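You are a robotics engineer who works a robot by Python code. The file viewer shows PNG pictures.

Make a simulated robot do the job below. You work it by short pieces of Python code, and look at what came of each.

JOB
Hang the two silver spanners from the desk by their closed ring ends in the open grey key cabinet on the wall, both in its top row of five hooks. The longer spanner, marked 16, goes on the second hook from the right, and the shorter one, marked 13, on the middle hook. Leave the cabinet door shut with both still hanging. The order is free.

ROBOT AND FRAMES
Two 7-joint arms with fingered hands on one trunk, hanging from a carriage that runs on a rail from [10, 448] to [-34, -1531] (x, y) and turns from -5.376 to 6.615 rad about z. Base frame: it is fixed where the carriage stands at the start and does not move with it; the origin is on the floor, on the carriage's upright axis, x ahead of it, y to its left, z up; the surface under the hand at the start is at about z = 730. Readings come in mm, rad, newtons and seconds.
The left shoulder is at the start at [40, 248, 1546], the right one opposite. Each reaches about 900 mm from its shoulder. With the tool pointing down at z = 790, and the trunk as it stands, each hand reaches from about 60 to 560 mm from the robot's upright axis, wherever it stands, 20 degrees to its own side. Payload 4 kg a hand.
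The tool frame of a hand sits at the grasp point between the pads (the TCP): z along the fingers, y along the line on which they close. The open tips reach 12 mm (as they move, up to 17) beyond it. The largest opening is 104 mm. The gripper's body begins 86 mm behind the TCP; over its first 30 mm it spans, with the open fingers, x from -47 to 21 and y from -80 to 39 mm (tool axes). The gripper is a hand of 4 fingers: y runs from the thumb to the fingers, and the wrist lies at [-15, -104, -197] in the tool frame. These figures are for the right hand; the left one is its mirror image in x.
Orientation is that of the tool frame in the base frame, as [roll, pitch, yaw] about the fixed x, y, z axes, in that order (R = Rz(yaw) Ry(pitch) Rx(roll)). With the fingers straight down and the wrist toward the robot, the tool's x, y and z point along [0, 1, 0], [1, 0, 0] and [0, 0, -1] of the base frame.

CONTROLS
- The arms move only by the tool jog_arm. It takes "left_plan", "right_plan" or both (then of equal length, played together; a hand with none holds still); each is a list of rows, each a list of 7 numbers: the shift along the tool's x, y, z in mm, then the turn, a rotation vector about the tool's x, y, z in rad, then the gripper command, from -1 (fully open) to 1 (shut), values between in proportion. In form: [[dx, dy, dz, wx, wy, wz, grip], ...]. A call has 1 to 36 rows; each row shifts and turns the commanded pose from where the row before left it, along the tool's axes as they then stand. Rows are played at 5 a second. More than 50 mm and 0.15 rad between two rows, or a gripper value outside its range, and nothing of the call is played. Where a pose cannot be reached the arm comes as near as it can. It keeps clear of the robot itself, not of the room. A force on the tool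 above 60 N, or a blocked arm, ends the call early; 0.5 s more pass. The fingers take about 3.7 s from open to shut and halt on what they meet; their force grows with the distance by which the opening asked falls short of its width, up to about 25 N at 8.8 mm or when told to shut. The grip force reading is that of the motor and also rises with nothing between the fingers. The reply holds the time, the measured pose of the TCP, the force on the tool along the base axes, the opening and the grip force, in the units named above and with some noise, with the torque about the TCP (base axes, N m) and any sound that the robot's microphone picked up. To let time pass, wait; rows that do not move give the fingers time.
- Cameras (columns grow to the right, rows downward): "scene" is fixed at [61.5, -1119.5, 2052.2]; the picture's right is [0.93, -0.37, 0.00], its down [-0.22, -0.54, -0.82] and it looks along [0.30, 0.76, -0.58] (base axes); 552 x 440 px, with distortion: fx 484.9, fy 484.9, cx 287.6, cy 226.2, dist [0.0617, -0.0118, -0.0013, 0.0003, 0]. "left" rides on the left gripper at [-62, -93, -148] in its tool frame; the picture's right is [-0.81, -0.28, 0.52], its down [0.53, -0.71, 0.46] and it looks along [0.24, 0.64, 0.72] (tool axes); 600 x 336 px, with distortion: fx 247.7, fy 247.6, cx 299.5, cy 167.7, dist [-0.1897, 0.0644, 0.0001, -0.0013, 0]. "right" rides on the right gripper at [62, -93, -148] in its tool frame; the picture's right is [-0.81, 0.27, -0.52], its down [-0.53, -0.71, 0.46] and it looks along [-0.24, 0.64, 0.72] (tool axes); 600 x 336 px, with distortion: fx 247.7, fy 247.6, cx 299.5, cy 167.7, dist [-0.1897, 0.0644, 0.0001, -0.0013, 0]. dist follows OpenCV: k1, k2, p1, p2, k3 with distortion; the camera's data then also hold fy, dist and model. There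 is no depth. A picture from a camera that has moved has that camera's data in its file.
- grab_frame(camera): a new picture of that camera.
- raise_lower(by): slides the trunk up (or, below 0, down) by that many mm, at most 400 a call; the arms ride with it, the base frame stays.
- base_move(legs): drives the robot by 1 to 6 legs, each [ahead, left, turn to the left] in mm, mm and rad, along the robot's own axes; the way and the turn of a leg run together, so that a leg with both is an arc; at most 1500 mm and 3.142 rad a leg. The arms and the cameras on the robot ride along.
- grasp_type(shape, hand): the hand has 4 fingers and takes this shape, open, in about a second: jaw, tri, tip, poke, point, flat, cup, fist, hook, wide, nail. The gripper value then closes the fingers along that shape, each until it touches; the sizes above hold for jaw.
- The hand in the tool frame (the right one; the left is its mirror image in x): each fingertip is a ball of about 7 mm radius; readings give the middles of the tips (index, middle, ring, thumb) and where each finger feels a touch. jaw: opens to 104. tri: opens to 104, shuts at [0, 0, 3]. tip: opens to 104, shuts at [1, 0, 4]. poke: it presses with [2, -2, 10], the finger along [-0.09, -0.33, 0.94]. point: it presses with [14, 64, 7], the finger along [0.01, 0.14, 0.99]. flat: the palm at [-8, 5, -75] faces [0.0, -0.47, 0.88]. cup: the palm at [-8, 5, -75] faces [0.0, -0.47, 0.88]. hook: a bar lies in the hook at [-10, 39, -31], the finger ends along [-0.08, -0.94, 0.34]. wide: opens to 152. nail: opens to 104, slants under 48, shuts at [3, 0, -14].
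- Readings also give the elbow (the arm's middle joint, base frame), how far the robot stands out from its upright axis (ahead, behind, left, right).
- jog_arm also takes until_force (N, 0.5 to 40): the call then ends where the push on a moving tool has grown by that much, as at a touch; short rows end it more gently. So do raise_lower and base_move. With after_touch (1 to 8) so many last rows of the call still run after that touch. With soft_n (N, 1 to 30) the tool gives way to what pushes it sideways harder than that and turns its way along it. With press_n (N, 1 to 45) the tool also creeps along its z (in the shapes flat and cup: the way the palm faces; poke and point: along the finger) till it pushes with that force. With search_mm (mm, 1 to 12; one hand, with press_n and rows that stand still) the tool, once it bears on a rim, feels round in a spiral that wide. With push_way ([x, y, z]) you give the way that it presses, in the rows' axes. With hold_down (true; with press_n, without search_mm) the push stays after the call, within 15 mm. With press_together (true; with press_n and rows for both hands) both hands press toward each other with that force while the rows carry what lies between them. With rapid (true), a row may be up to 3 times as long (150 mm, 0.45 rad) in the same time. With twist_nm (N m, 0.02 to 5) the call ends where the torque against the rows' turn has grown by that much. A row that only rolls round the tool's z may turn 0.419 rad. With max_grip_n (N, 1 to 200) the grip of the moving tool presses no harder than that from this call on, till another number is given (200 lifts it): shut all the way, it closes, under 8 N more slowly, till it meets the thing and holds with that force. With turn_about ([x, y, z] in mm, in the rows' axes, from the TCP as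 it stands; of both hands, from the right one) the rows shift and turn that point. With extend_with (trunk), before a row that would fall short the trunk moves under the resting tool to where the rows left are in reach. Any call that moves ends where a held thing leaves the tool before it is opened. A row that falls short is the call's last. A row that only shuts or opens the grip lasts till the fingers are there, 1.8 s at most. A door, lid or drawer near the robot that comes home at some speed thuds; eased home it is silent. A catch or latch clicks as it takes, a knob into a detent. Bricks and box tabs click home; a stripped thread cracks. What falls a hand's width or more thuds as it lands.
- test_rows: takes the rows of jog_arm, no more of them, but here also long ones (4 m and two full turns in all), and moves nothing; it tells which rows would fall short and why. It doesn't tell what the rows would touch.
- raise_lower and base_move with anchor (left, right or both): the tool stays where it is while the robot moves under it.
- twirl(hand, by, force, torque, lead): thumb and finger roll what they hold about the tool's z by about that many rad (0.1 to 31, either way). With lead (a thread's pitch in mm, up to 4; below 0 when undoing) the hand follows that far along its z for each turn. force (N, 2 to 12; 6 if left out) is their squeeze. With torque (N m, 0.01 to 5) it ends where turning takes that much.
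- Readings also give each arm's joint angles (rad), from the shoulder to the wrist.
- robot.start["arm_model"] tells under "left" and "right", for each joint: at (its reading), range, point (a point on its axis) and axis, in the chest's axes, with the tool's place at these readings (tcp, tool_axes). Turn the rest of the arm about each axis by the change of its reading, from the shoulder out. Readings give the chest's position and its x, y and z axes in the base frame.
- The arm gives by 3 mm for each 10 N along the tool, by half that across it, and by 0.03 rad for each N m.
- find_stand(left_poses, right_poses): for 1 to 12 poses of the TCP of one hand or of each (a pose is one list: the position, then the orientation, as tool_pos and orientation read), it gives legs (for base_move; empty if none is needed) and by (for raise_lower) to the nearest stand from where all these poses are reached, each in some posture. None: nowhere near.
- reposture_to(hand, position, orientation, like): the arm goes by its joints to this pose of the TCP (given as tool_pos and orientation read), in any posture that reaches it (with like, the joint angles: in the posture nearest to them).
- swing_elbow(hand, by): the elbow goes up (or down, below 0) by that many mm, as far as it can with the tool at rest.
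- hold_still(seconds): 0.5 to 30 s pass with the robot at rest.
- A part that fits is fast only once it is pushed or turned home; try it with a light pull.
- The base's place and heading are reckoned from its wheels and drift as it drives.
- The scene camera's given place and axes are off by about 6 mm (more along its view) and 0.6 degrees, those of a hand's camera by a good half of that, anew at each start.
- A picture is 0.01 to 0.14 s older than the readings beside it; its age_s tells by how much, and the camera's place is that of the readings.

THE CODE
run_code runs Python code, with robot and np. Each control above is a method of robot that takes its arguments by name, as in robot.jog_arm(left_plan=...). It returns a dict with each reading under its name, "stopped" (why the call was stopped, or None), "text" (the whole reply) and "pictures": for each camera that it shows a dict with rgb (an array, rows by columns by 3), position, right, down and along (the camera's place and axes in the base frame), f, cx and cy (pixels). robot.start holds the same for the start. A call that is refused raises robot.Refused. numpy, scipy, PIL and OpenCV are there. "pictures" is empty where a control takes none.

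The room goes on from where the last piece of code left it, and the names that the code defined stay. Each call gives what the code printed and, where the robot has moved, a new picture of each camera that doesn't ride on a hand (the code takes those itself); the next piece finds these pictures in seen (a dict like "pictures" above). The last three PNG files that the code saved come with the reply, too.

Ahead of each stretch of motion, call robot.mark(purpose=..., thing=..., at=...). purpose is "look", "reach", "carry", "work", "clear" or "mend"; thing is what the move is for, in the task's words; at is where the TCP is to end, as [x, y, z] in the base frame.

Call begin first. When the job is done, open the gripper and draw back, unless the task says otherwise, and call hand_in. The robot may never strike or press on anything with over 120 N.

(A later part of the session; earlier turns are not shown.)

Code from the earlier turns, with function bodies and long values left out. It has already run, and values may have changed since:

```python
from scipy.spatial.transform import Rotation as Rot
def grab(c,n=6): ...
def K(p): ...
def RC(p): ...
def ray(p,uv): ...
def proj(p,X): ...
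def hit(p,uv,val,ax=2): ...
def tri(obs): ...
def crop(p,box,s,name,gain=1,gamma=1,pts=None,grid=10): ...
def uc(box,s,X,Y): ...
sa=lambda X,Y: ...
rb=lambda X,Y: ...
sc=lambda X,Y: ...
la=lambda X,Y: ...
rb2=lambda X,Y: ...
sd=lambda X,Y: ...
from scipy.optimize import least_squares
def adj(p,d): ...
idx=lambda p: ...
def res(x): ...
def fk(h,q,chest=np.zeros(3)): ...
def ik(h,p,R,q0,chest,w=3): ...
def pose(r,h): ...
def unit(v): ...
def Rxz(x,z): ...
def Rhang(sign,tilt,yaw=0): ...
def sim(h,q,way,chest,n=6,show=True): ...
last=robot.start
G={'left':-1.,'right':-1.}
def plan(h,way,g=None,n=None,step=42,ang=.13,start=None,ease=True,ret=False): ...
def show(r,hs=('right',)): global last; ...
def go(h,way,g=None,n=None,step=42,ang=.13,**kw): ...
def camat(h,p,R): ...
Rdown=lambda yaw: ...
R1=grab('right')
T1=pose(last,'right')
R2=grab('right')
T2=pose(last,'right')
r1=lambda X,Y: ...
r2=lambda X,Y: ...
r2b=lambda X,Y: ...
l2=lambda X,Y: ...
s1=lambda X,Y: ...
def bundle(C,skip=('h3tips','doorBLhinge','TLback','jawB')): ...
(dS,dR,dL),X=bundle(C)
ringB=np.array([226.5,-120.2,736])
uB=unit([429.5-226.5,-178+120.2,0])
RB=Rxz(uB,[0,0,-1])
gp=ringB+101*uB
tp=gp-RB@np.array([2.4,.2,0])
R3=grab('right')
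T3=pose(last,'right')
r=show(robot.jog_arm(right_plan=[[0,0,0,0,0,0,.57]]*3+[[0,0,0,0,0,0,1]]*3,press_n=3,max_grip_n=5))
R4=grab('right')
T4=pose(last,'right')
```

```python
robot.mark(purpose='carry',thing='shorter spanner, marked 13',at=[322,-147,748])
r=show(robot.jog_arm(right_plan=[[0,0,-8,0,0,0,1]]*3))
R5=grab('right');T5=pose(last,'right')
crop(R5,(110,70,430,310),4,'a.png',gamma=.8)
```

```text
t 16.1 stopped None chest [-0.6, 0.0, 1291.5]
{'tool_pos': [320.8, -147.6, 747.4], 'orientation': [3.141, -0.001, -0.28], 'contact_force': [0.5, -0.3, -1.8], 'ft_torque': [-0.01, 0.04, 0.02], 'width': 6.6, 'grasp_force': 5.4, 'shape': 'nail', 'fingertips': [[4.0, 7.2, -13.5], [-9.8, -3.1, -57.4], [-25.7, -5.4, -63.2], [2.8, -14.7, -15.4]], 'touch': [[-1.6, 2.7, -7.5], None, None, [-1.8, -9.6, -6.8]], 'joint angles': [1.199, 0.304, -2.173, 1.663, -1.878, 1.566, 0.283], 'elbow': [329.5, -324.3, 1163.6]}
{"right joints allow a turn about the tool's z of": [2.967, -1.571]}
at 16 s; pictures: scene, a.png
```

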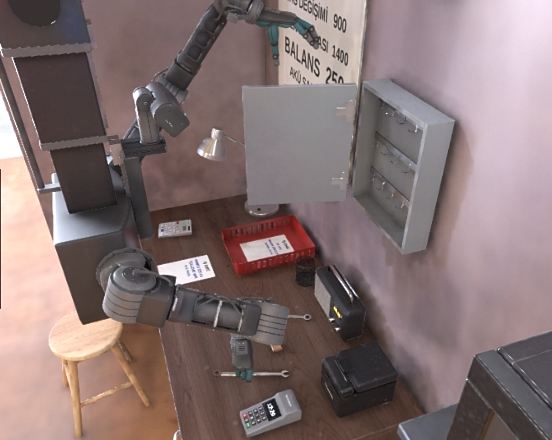

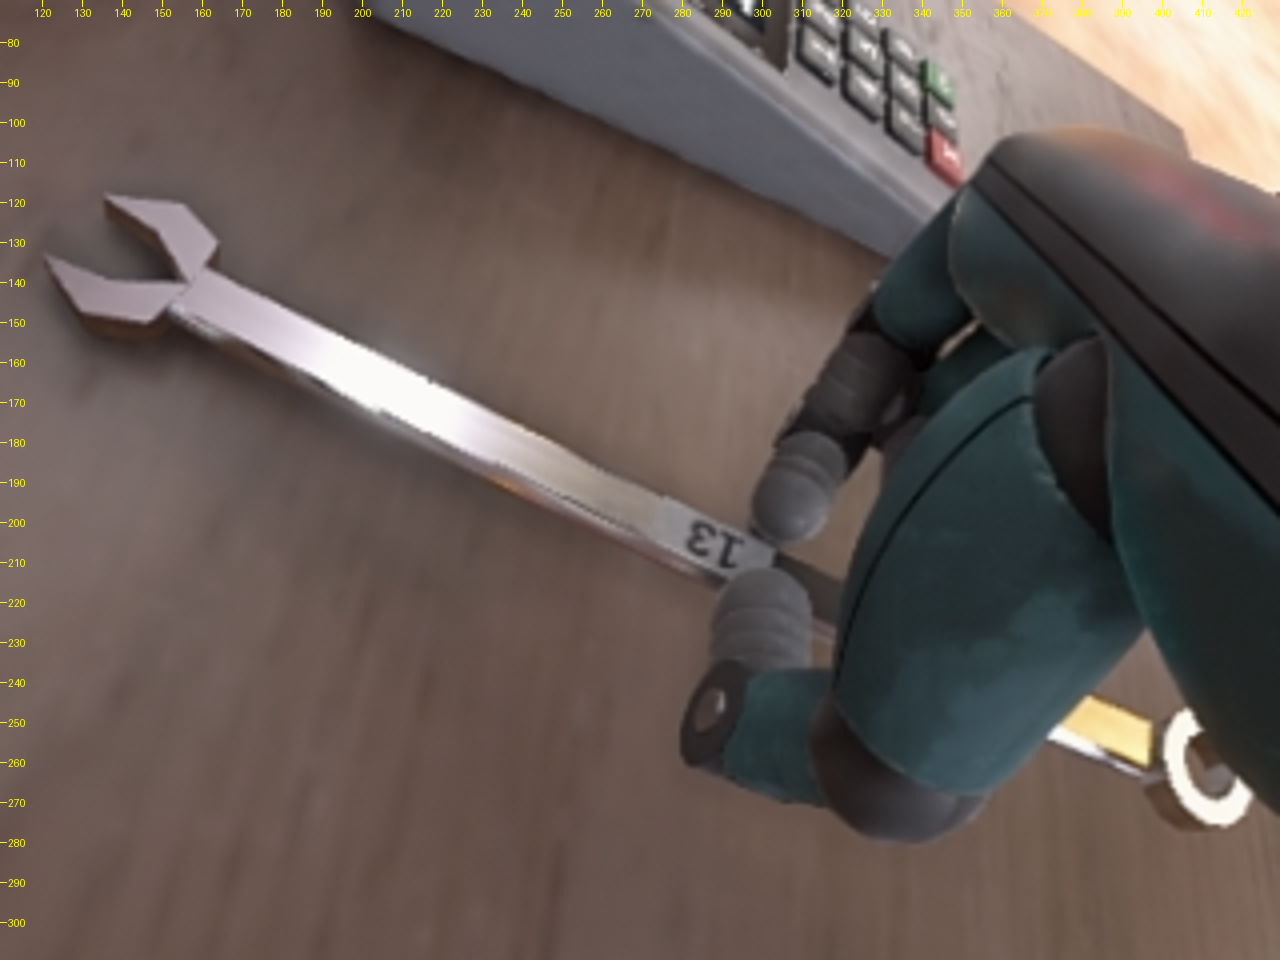

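```python
def tocam(p,T):
    q=dict(p);q['position']=T[1].T@(p['position']-T[0])
    for k in['right','down','along']:q[k]=T[1].T@p[k]
    return q
RT=tocam(R2,T2)
for p_,T_ in[(R1,T1),(R2,T2),(R3,T3),(R4,T4),(R5,T5)]:
    c=tocam(p_,T_);print(c['position'].round(1),c['along'].round(4))
cs=[tocam(p_,T_) for p_,T_ in[(R1,T1),(R2,T2),(R3,T3),(R4,T4),(R5,T5)]]
for k in['position','right','down','along']:RT[k]=np.mean([c[k] for c in cs],0)
RTa=adj(RT,dR)
u4=lambda X,Y:uc((150,100),4,X,Y);u5=lambda X,Y:uc((110,70),4,X,Y)
for n,uv,z in[('jawV',u4(35,84),735.5),('lab',u4(565,408),736),('ring',u4(1004,661),738)]:print(n,hit(RTa,uv,T4[0][2]-z).round(1),hit(RT,uv,T4[0][2]-z).round(1))
MB={'ring':[0,0,-2],'lab':[110.5,0,0],'jawV':[210.5,0,.5],'jt1':[233,7,.5],'jt2':[233,-7,.5]}
def fitsp(M,obs,cam,y0=-3.5,s0=101):
    def f(x):
        R=Rot.from_rotvec(x[3:]).as_matrix();r=[]
        for k,uv in obs.items():r+=list((proj(cam,x[:3]+R@(np.array(M[k])-[s0,0,0]))[0]-uv)/.5)
        return np.r_[r,(x[1]-y0)/.7,x[3]/.1]
    s=least_squares(f,[3,-3,-12,0,0,0],x_scale='jac');R=Rot.from_rotvec(s.x[3:]).as_matrix()
    print('pinch',s.x[:3].round(1),'rot deg',np.degrees(s.x[3:]).round(1),'res',s.fun.round(1))
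    return {k:s.x[:3]+R@(np.array(M[k])-[s0,0,0]) for k in M},R
o,_=fitsp(MB,{'jawV':u4(35,84),'lab':u4(565,408),'ring':u4(1004,661)},RTa);print(o)
o,_=fitsp(MB,{'jawV':u5(191,283),'lab':u5(712,540),'ring':u5(1209,766),'jt1':u5(104,192),'jt2':u5(44,254)},RTa)
for k in o:print(k,o[k].round(1),(T5[0]+T5[1]@o[k]).round(1))
S5=grab('scene');crop(S5,(200,330,310,400),9,'a.png');crop(R5,(270,170,330,250),12,'b.png',gamma=.7)
```

```text
[  61.3  -91.5 -147.3] [-0.2446  0.6452  0.7238]
[  61.2  -92.6 -148.9] [-0.2429  0.6458  0.7238]
[  62.6  -92.9 -149.1] [-0.2444  0.6452  0.7239]
[  62.6  -92.2 -148.1] [-0.2449  0.6466  0.7224]
[  62.6  -92.6 -147.2] [-0.2446  0.6455  0.7235]
jawV [112.2  -2.4 -11.5] [113.8  -2.4 -11.5]
lab [ 12.9  -1.4 -12. ] [ 13.2  -1.2 -12. ]
ring [-97.2  -1.5 -14. ] [-97.6  -1.2 -14. ]
pinch [  3.1  -1.6 -11.6] rot deg [ 0.4 -0.1 -0.2] res [-0.6 -0.6 -0.2  1.4  0.5  0.2  2.7  0.1]
{'ring': array([-97.87995586,  -1.2085755 , -13.67885261]), 'lab': array([ 12.61734588,  -1.64532105, -11.57990973]), 'jawV': array([112.61611326,  -2.03122826, -10.99033482]), 'jt1': array([135.1426584 ,   4.88251553, -10.92025584]), 'jt2': array([135.08922115,  -9.11702645, -11.02009929])}
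pinch [ 2.9 -1.9 -8.6] rot deg [-7.2 -8.7 -1.2] res [-1.8 -0.9  0.4  1.3  0.3  0.2 -1.3  1.3  2.  -1.   2.3 -1.3]
ring [-96.6  -1.1 -25.9] [ 228.2 -119.8  773.2]
lab [12.3 -2.  -7.1] [ 333.1 -149.   754.6]
jawV [111.   -3.1   8.5] [ 428.4 -175.4  739. ]
jt1 [133.5   3.6  11.1] [ 448.1 -188.   736.4]
jt2 [133.1 -10.2  12.8] [ 451.5 -174.5  734.7]
at 16 s; pictures: a.png, b.png
```

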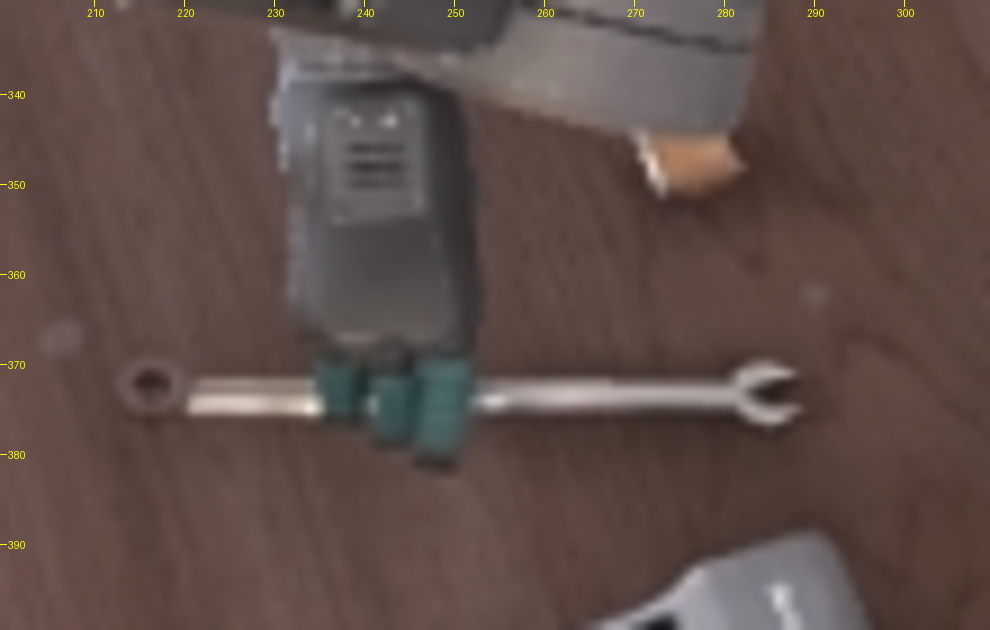

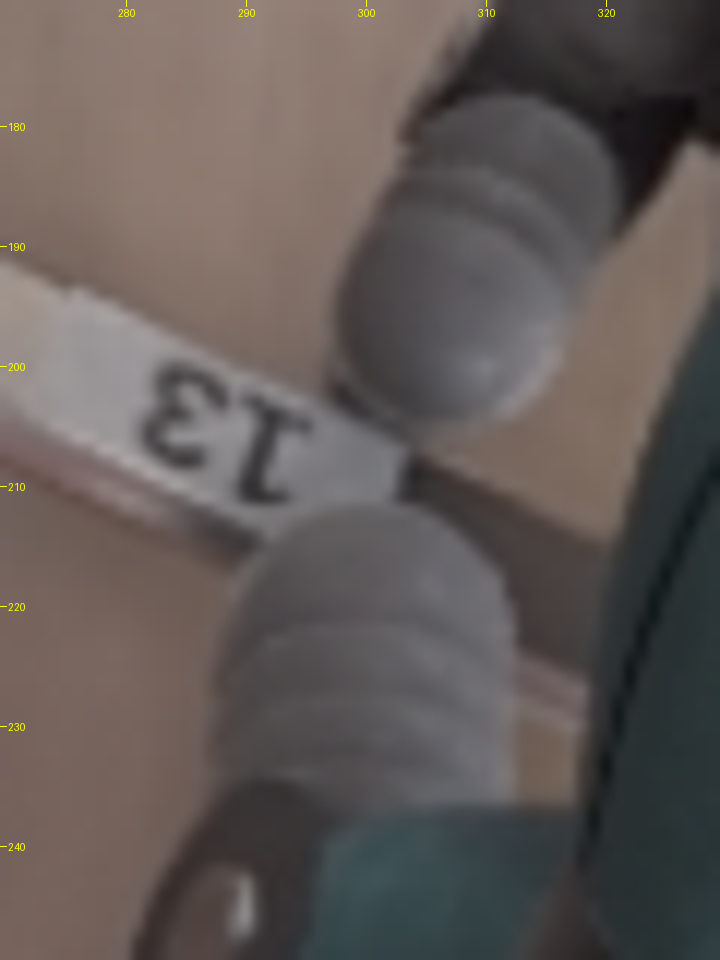

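```python
r=show(robot.jog_arm(right_plan=[[0,0,0,0,0,0,1]]*2,max_grip_n=14))
R6=grab('right');T6=pose(last,'right')
crop(R6,(110,70,430,310),4,'a.png',gamma=.8);crop(R6,(270,170,330,250),12,'b.png',gamma=.7)
```

```text
t 16.8 stopped None chest [-0.5, 0.0, 1291.5]
{'tool_pos': [320.6, -147.7, 747.1], 'orientation': [3.141, 0.001, -0.28], 'contact_force': [-0.2, -0.3, -1.4], 'mean force': [0.05, -0.2, -1.0], 'ft_torque': [0.04, -0.01, -0.02], 'width': 3.8, 'grasp_force': 13.9, 'shape': 'nail', 'fingertips': [[4.0, 7.2, -13.5], [-9.4, -2.2, -57.7], [-25.1, -3.7, -65.5], [3.8, -15.5, -13.4]], 'touch': [[0.0, 2.4, -8.3], None, None, [0.7, -9.9, -5.9]], 'joint angles': [1.199, 0.304, -2.173, 1.663, -1.878, 1.567, 0.283], 'elbow': [329.5, -324.3, 1163.6]}
{"right joints allow a turn about the tool's z of": [2.967, -1.571]}
at 17 s; pictures: scene, a.png, b.png
```

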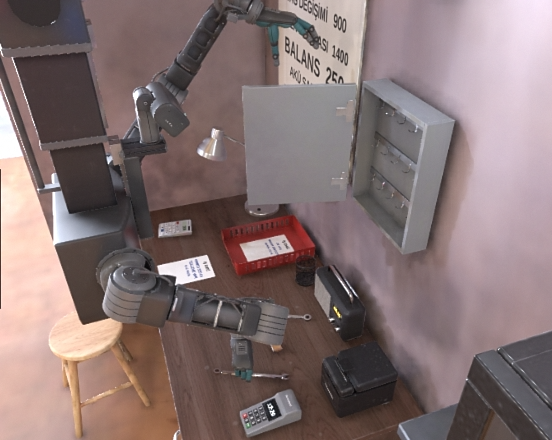

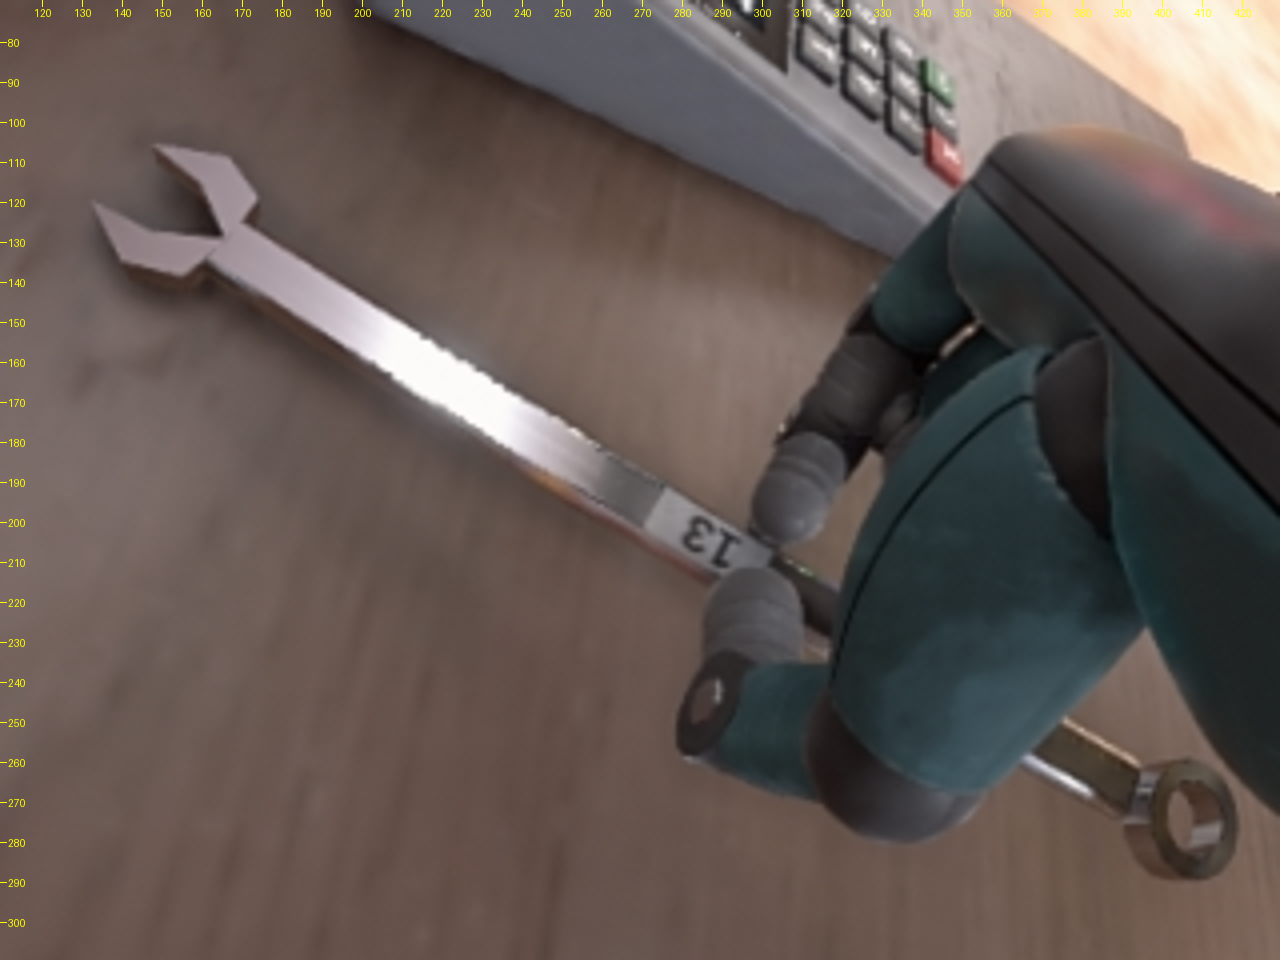

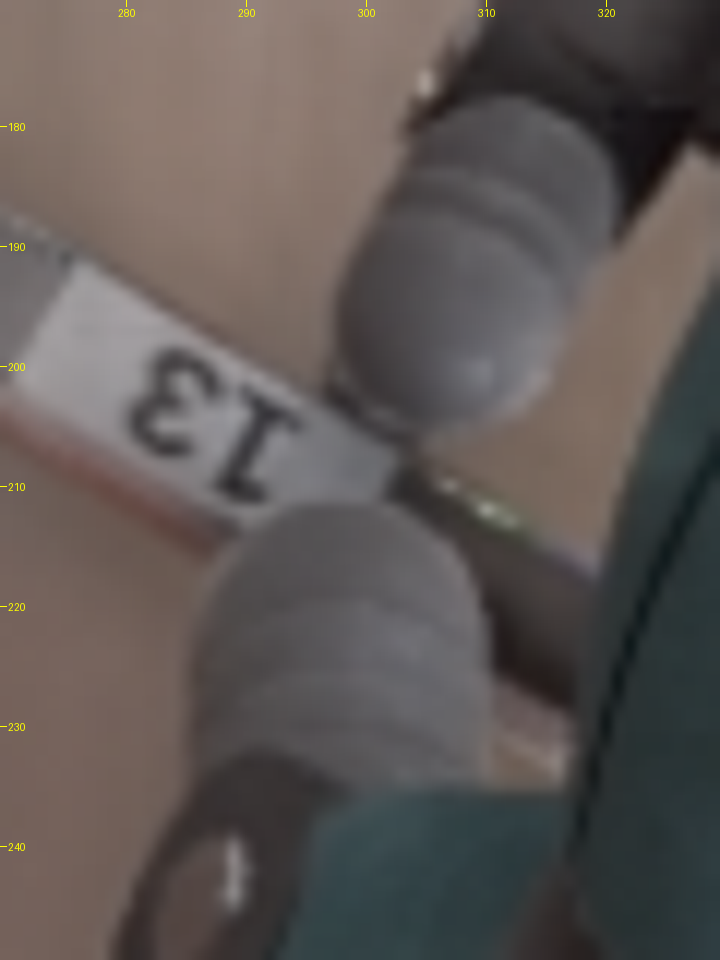

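```python
def fitsp(M,obs,cam,y0=-2.2,s0=101):
    def f(x):
        R=Rot.from_euler('xyz',x[3:]).as_matrix();r=[]
        for k,uv in obs.items():r+=list((proj(cam,x[:3]+R@(np.array(M[k])-[s0,0,0]))[0]-uv)/.5)
        return np.r_[r,(x[1]-y0)/.7,x[3]/.5]
    s=least_squares(f,[3,-3,-12,0,0,0],x_scale='jac');R=Rot.from_euler('xyz',s.x[3:]).as_matrix()
    print('pinch',s.x[:3].round(1),'rot deg',np.degrees(s.x[3:]).round(1),'res',s.fun.round(1))
    return {k:s.x[:3]+R@(np.array(M[k])-[s0,0,0]) for k in M},R
o,_=fitsp(MB,{'jawV':u5(223,236),'lab':u5(708,539),'ring':u5(1194,817),'jt1':u5(152,145),'jt2':u5(92,201)},RTa)
for k in o:print(k,o[k].round(1),(T6[0]+T6[1]@o[k]).round(1))
robot.mark(purpose='carry',thing='shorter spanner, marked 13',at=[322,-147,772])
r=show(robot.jog_arm(right_plan=[[0,0,-8,0,0,0,1]]*3))
R7=grab('right');T7=pose(last,'right')
crop(R7,(110,70,430,310),4,'a.png',gamma=.8,pts=proj(RTa,list(o.values())));crop(R7,(270,170,330,250),12,'b.png',gamma=.7)
```

```text
pinch [ 3.6 -2.2 -7.6] rot deg [-13.8  -7.7   5.1] res [-0.2  0.5  0.1 -0.   0.   0.1 -1.2  0.3  1.2 -0.8  0.  -0.5]
ring [-95.7 -11.6 -23.1] [ 231.8 -110.1  770.3]
lab [13.  -1.3 -6.3] [ 333.5 -150.   753.4]
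jawV [111.6   7.6   7.6] [ 425.8 -185.9  739.4]
jt1 [133.5  16.4   9. ] [ 444.3 -200.3  738. ]
jt2 [134.2   2.8  12.3] [ 448.8 -187.5  734.7]
t 17.8 stopped None chest [-0.6, 0.0, 1291.5]
{'tool_pos': [321.1, -147.8, 769.5], 'orientation': [3.141, 0.001, -0.28], 'contact_force': [-0.7, -0.8, -2.5], 'ft_torque': [0.04, 0.03, 0.0], 'width': 2.3, 'grasp_force': 13.7, 'shape': 'nail', 'fingertips': [[6.1, 6.7, -11.6], [-9.4, -2.2, -57.7], [-25.1, -3.7, -65.5], [3.5, -15.0, -13.1]], 'touch': [[1.3, 2.0, -5.8], None, None, [3.2, -9.7, -6.4]], 'joint angles': [1.239, 0.33, -2.157, 1.731, -1.857, 1.599, 0.298], 'elbow': [333.6, -327.6, 1174.0]}
{"right joints allow a turn about the tool's z of": [2.967, -1.571]}
at 18 s; pictures: scene, a.png, b.png
```

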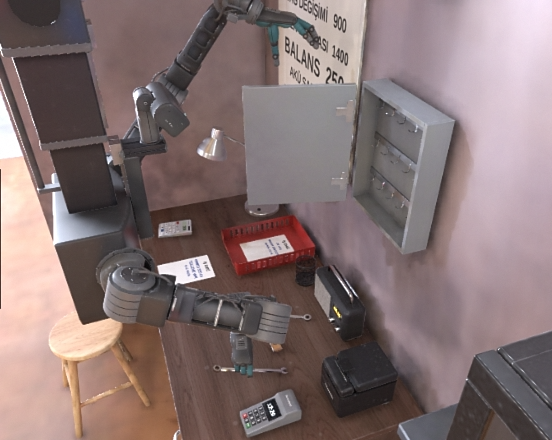

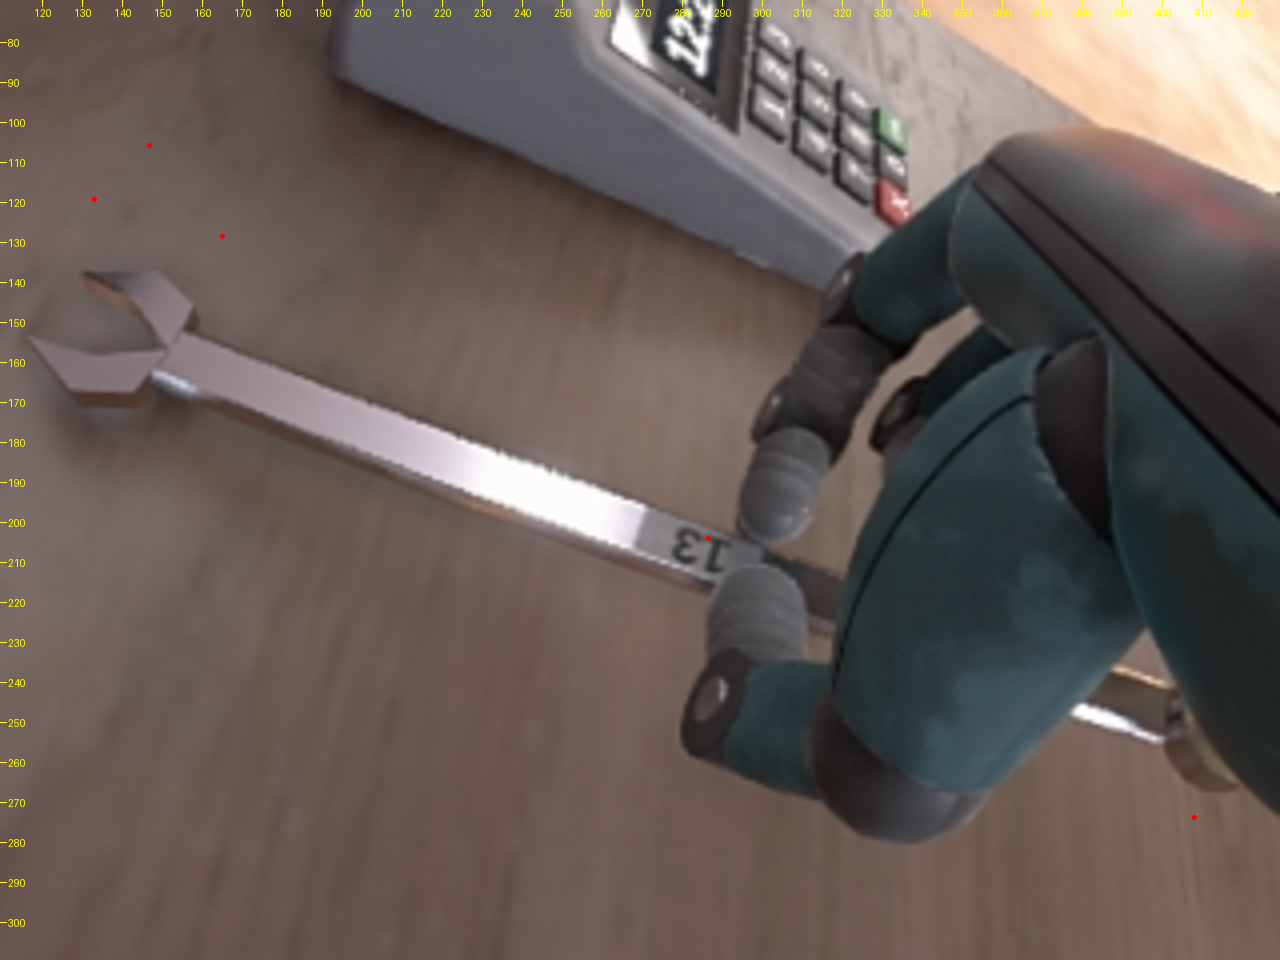

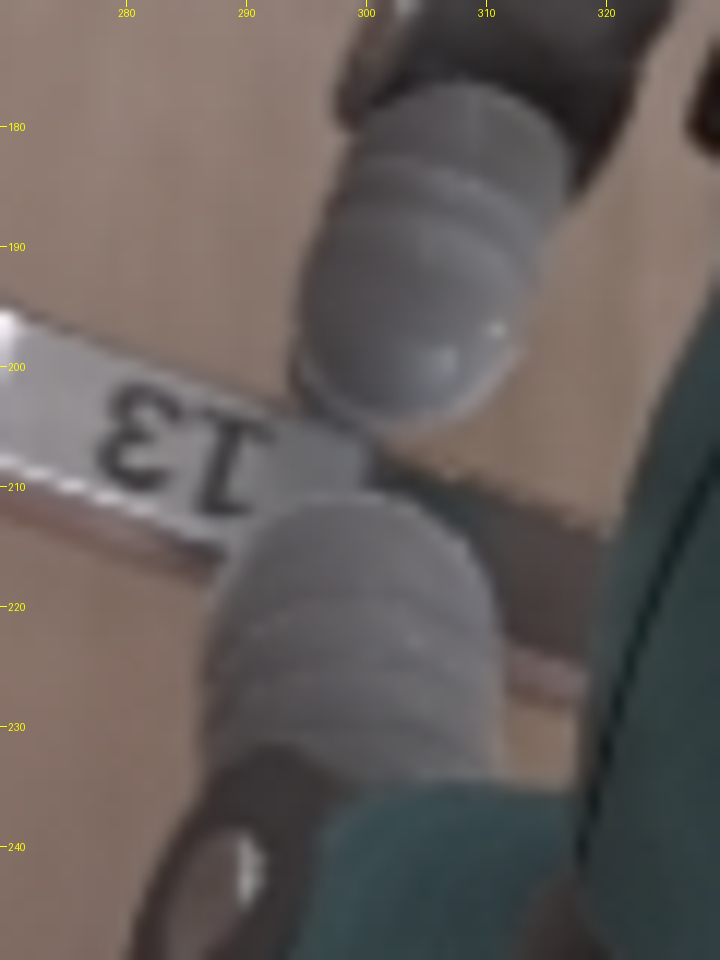

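```python
o,_=fitsp(MB,{'jawV':u5(172,346),'lab':u5(701,546),'jt1':u5(81,271),'jt2':u5(28,336),'ring':u5(1222,730)},RTa)
for k in o:print(k,o[k].round(1),(T7[0]+T7[1]@o[k]).round(1))
r=robot.grab_frame(camera='right');print(r['text'][:1500])
S7=grab('scene');crop(S7,(200,330,310,400),9,'a.png')
```

```text
pinch [ 3.3 -1.6 -5.4] rot deg [ -7.5 -13.4  -4.2] res [-1.8  0.4 -0.2  2.5 -1.   0.1  2.5 -1.7  0.5 -1.2  0.8 -0.3]
ring [-94.3   5.2 -30.8] [ 229.1 -126.7  800.4]
lab [12.5 -2.3 -3.2] [ 333.7 -149.   772.7]
jawV [109.4  -9.3  20.5] [ 428.8 -169.1  748.9]
jt1 [131.9  -4.   24.8] [ 449.  -180.4  744.6]
jt2 [130.5 -17.8  26.6] [ 451.4 -166.7  742.8]
taken
at 18 s; pictures: a.png
```

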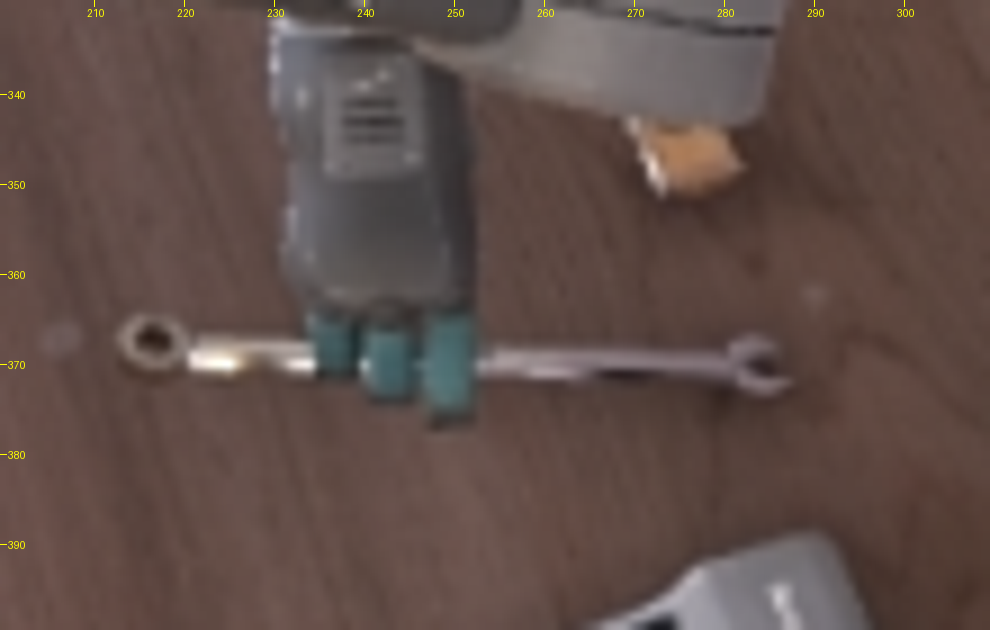

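```python
r=show(robot.hold_still(seconds=2))
R8=grab('right');T8=pose(last,'right')
crop(R8,(110,70,430,310),4,'a.png',gamma=.8,pts=[u5(172,346),u5(701,546),u5(81,271),u5(28,336)]);crop(R8,(270,170,330,250),12,'b.png',gamma=.7)
print([hit(R2,u,730).round() for u in[(395,232),(403,334),(185,128),(305,172),(140,12),(348,110)]])
```

```text
t 19.8 stopped None chest [-0.5, 0.0, 1291.5]
{'tool_pos': [321.3, -147.8, 769.8], 'orientation': [3.141, 0.001, -0.28], 'contact_force': [1.1, 0.4, -1.8], 'mean force': [-0.06, -0.01, -0.81], 'ft_torque': [0.0, 0.01, -0.01], 'width': 2.3, 'grasp_force': 14.2, 'shape': 'nail', 'fingertips': [[6.1, 6.7, -11.6], [-9.4, -2.2, -57.7], [-25.1, -3.7, -65.5], [2.6, -14.1, -13.7]], 'touch': [[1.5, 2.8, -6.8], None, None, [1.1, -10.2, -6.2]], 'joint angles': [1.239, 0.33, -2.157, 1.731, -1.857, 1.599, 0.298], 'elbow': [333.6, -327.6, 1174.0]}
[array([  83., -213.,  730.]), array([ 93., -63., 730.]), array([ 424., -265.,  730.]), array([ 259., -265.,  730.]), array([ 551., -438.,  730.]), array([ 163., -447.,  730.])]
at 20 s; pictures: scene, a.png, b.png
```

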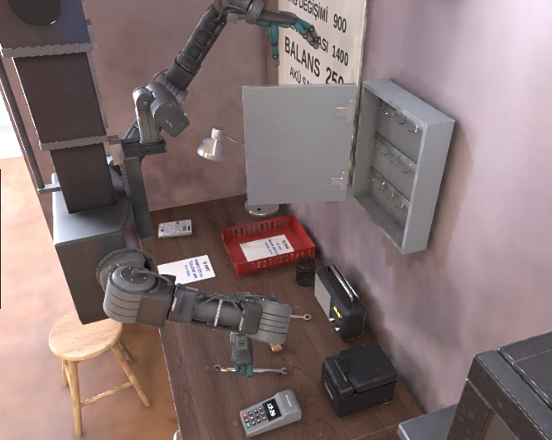

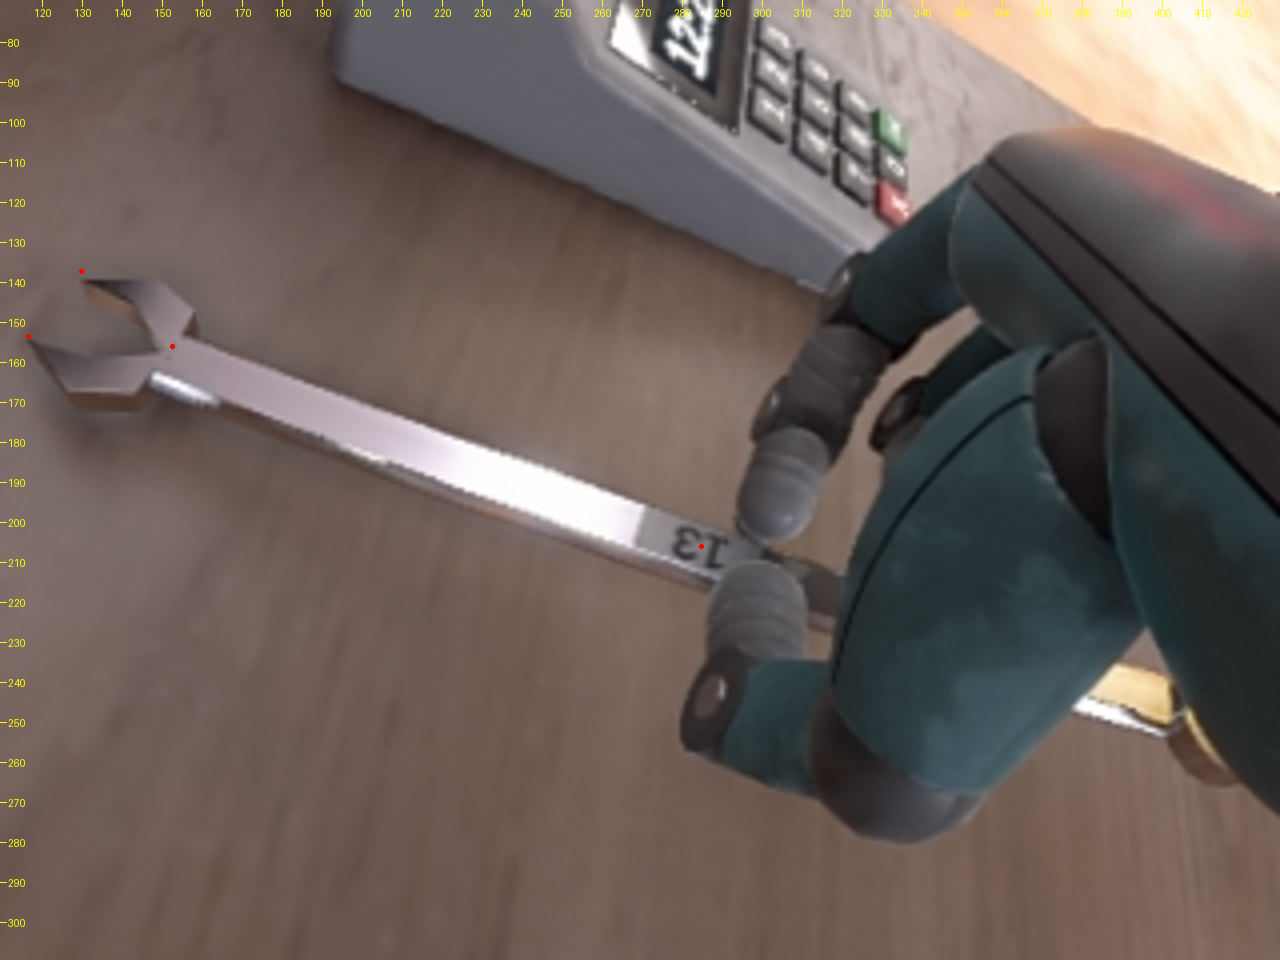

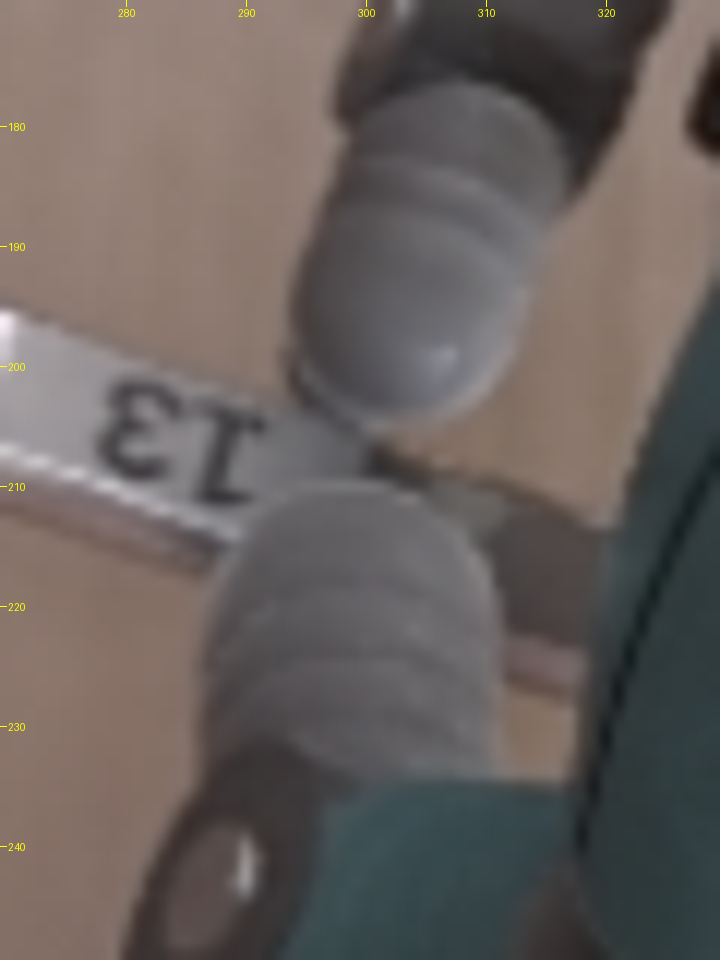

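```python
robot.mark(purpose='mend',thing='shorter spanner, marked 13',at=[321,-148,728])
r=show(robot.jog_arm(right_plan=[[0,0,8,0,0,0,1]]*4+[[0,0,4,0,0,0,1]]*3,until_force=2.5))
R9=grab('right');T9=pose(last,'right')
crop(R9,(110,70,430,310),4,'a.png',gamma=.8)
```

```text
t 22.5 stopped stopped in row 7 (right hand): the force on the tool changed by as much as was asked; the commanded pose now lies on the row's line, as far along as the tool got chest [-0.5, 0.0, 1291.4]
{'tool_pos': [321.1, -147.9, 729.2], 'orientation': [3.141, 0.001, -0.28], 'contact_force': [-0.1, -0.1, -1.2], 'ft_torque': [0.02, 0.0, 0.0], 'width': 1.8, 'grasp_force': 13.6, 'shape': 'nail', 'fingertips': [[6.1, 6.7, -11.6], [-9.4, -2.2, -57.7], [-25.1, -3.7, -65.5], [2.6, -14.1, -13.7]], 'touch': [[2.1, 2.6, -6.4], None, None, [-0.6, -8.6, -5.8]], 'joint angles': [1.166, 0.284, -2.182, 1.609, -1.895, 1.543, 0.269], 'elbow': [327.2, -313.9, 1151.1]}
{"right joints allow a turn about the tool's z of": [2.967, -1.396], 'stopped in row 7 (right hand)': "the force on the tool changed by as much as was asked; the commanded pose now lies on the row's line, as far along as the tool got"}
at 22 s; pictures: scene, a.png
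```

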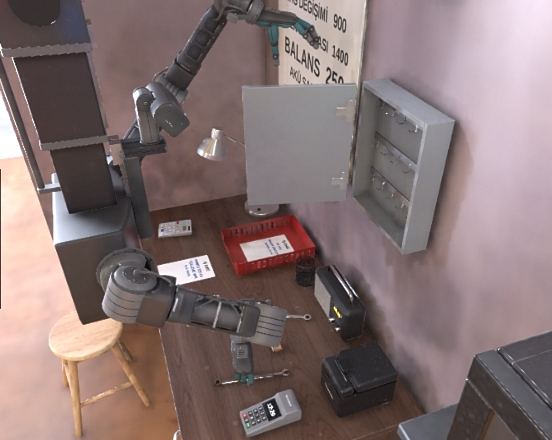

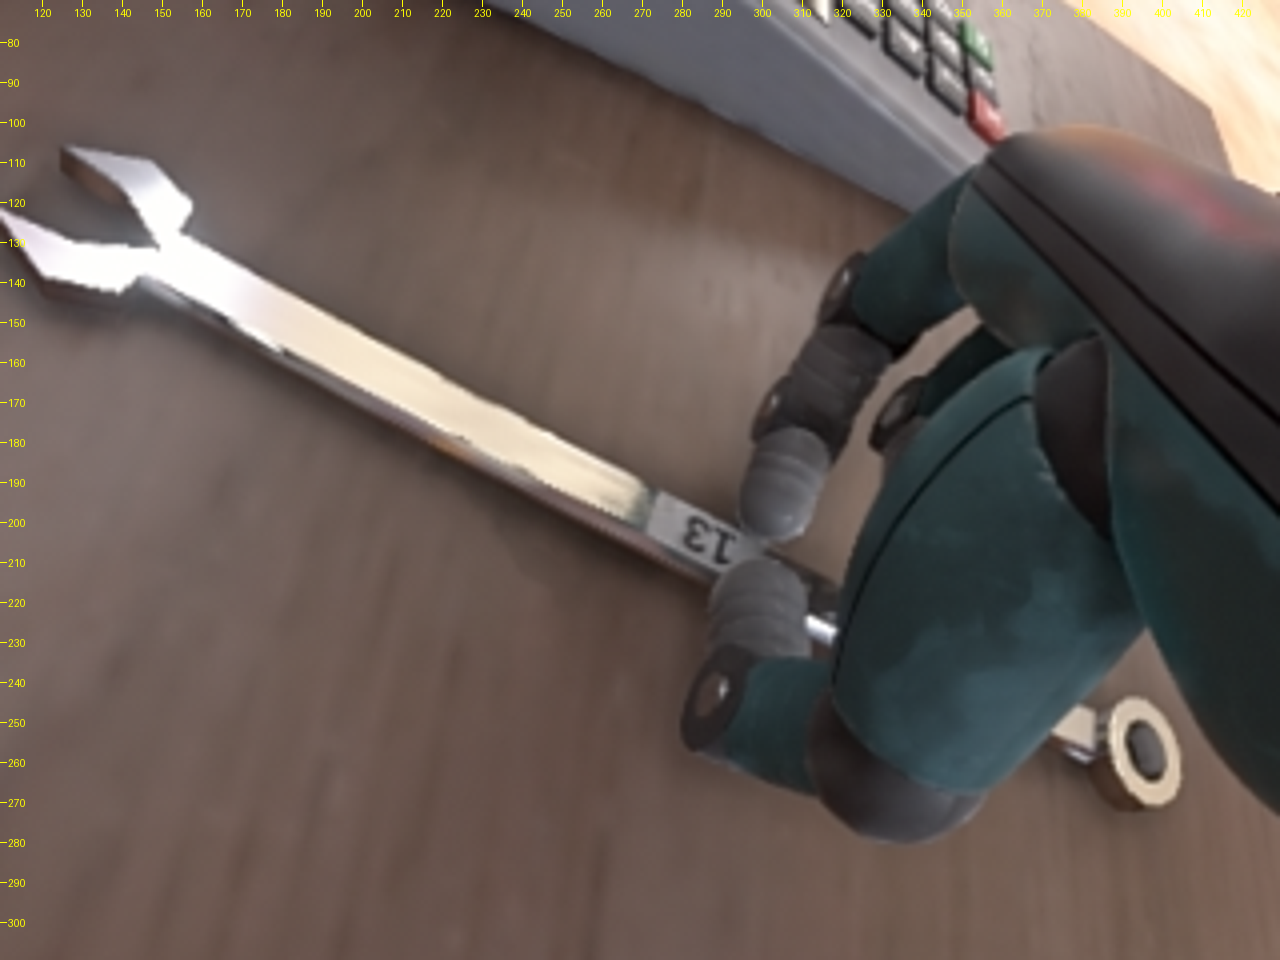

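```python
r=robot.jog_arm(right_plan=[[0,0,0,0,0,0,.5],[3,0,-14,0,0,0,.5],[9,-1,-20,0,0,-.05,.5]])
r=show(robot.grasp_type(shape='tri',hand='right'));G['right']=-1.
R10=grab('right');T10=pose(last,'right')
crop(R10,(110,70,430,310),4,'a.png',gamma=.8)
```

```text
t 25.1 stopped None chest [-0.5, 0.0, 1291.5]
{'tool_pos': [332.1, -150.6, 761.0], 'orientation': [-3.141, 0.0, -0.228], 'contact_force': [-0.3, -1.2, 0.1], 'ft_torque': [0.0, 0.03, -0.02], 'width': 95.7, 'grasp_force': 0.1, 'shape': 'tri', 'fingertips': [[7.1, 56.1, 3.2], [-9.3, 52.5, 5.2], [-25.2, -6.5, -54.7], [0.3, -58.8, 2.5]], 'joint angles': [1.239, 0.319, -2.171, 1.7, -1.885, 1.583, 0.241], 'elbow': [332.9, -326.6, 1174.5]}
at 25 s; pictures: scene, a.png
```

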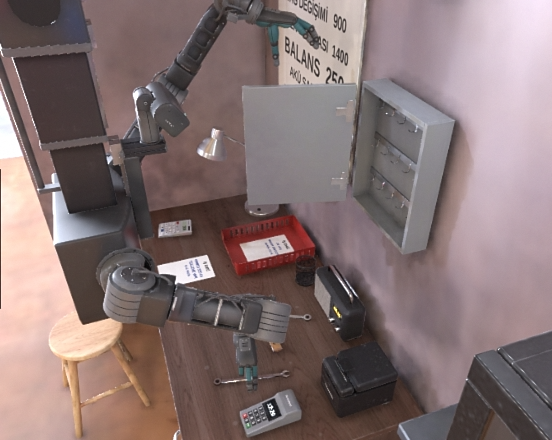

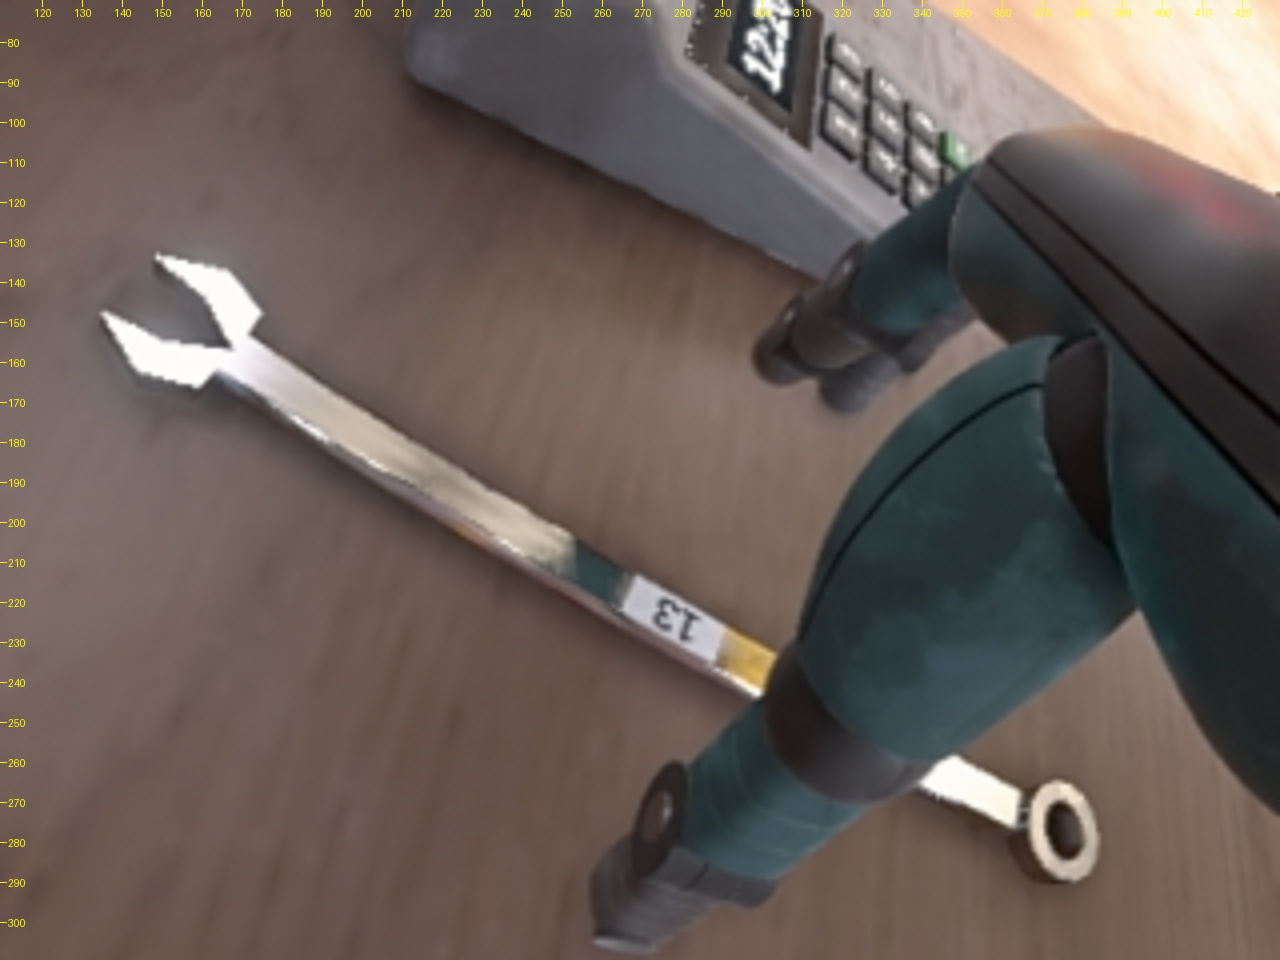

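```python
def W(T,v):return T[0]+T[1]@np.array(v,float)
pts={n:hit(RTa,uv,T10[0][2]-z) for n,uv,z in[('jawV',u5(234,349),735.5),('lab',u5(674,617),736),('ring',u5(1064,831),738)]}
print(pts)
uB=W(T10,pts['jawV'])-W(T10,pts['ring']);uB[2]=0;uB=unit(uB);RB=Rxz(uB,[0,0,-1])
tp=W(T10,pts['lab'])+RB@np.array([1,0,0]);tp[2]=746;print(tp,uB)
robot.mark(purpose='mend',thing='shorter spanner, marked 13',at=tp.tolist())
rows=plan('right',[(tp,RB)],n=7,ease=False)
for i,x in enumerate(rows):x[6]=min(.55,-1+1.55*(i+1)/6)
G['right']=.55
r=show(robot.jog_arm(right_plan=[[0,0,0,0,0,0,-.3]]+[x[:6]+[max(x[6],-.3)] for x in rows]))
R11=grab('right');T11=pose(last,'right')
crop(R11,(110,70,430,310),4,'a.png',gamma=.8,pts=proj(RTa,[[x,0,T11[0][2]-736] for x in range(-100,130,20)]))
```

```text
{'jawV': array([101.4667104 ,  -0.12542605,  25.5       ]), 'lab': array([ 2.97768304, -1.23580623, 25.        ]), 'ring': array([-106.67696213,   -2.91486999,   23.        ])}
[ 336.25430541 -150.29384423  746.        ] [ 0.97100577 -0.23905606  0.        ]
t 28.1 stopped None chest [-0.5, 0.0, 1291.5]
{'tool_pos': [337.9, -149.7, 747.6], 'orientation': [-3.141, 0.001, -0.237], 'contact_force': [0.3, -0.3, -0.3], 'ft_torque': [0.02, -0.01, 0.0], 'width': 23.4, 'grasp_force': 0.1, 'shape': 'tri', 'fingertips': [[7.4, 15.9, 4.2], [-8.2, 18.2, 3.2], [-25.3, -7.4, -57.2], [-0.5, -16.9, 1.9]], 'joint angles': [1.213, 0.3, -2.175, 1.639, -1.89, 1.564, 0.222], 'elbow': [328.9, -320.0, 1161.5]}
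{"right joints allow a turn about the tool's z of": [2.967, -1.396]}
at 28 s; pictures: scene, a.png
```

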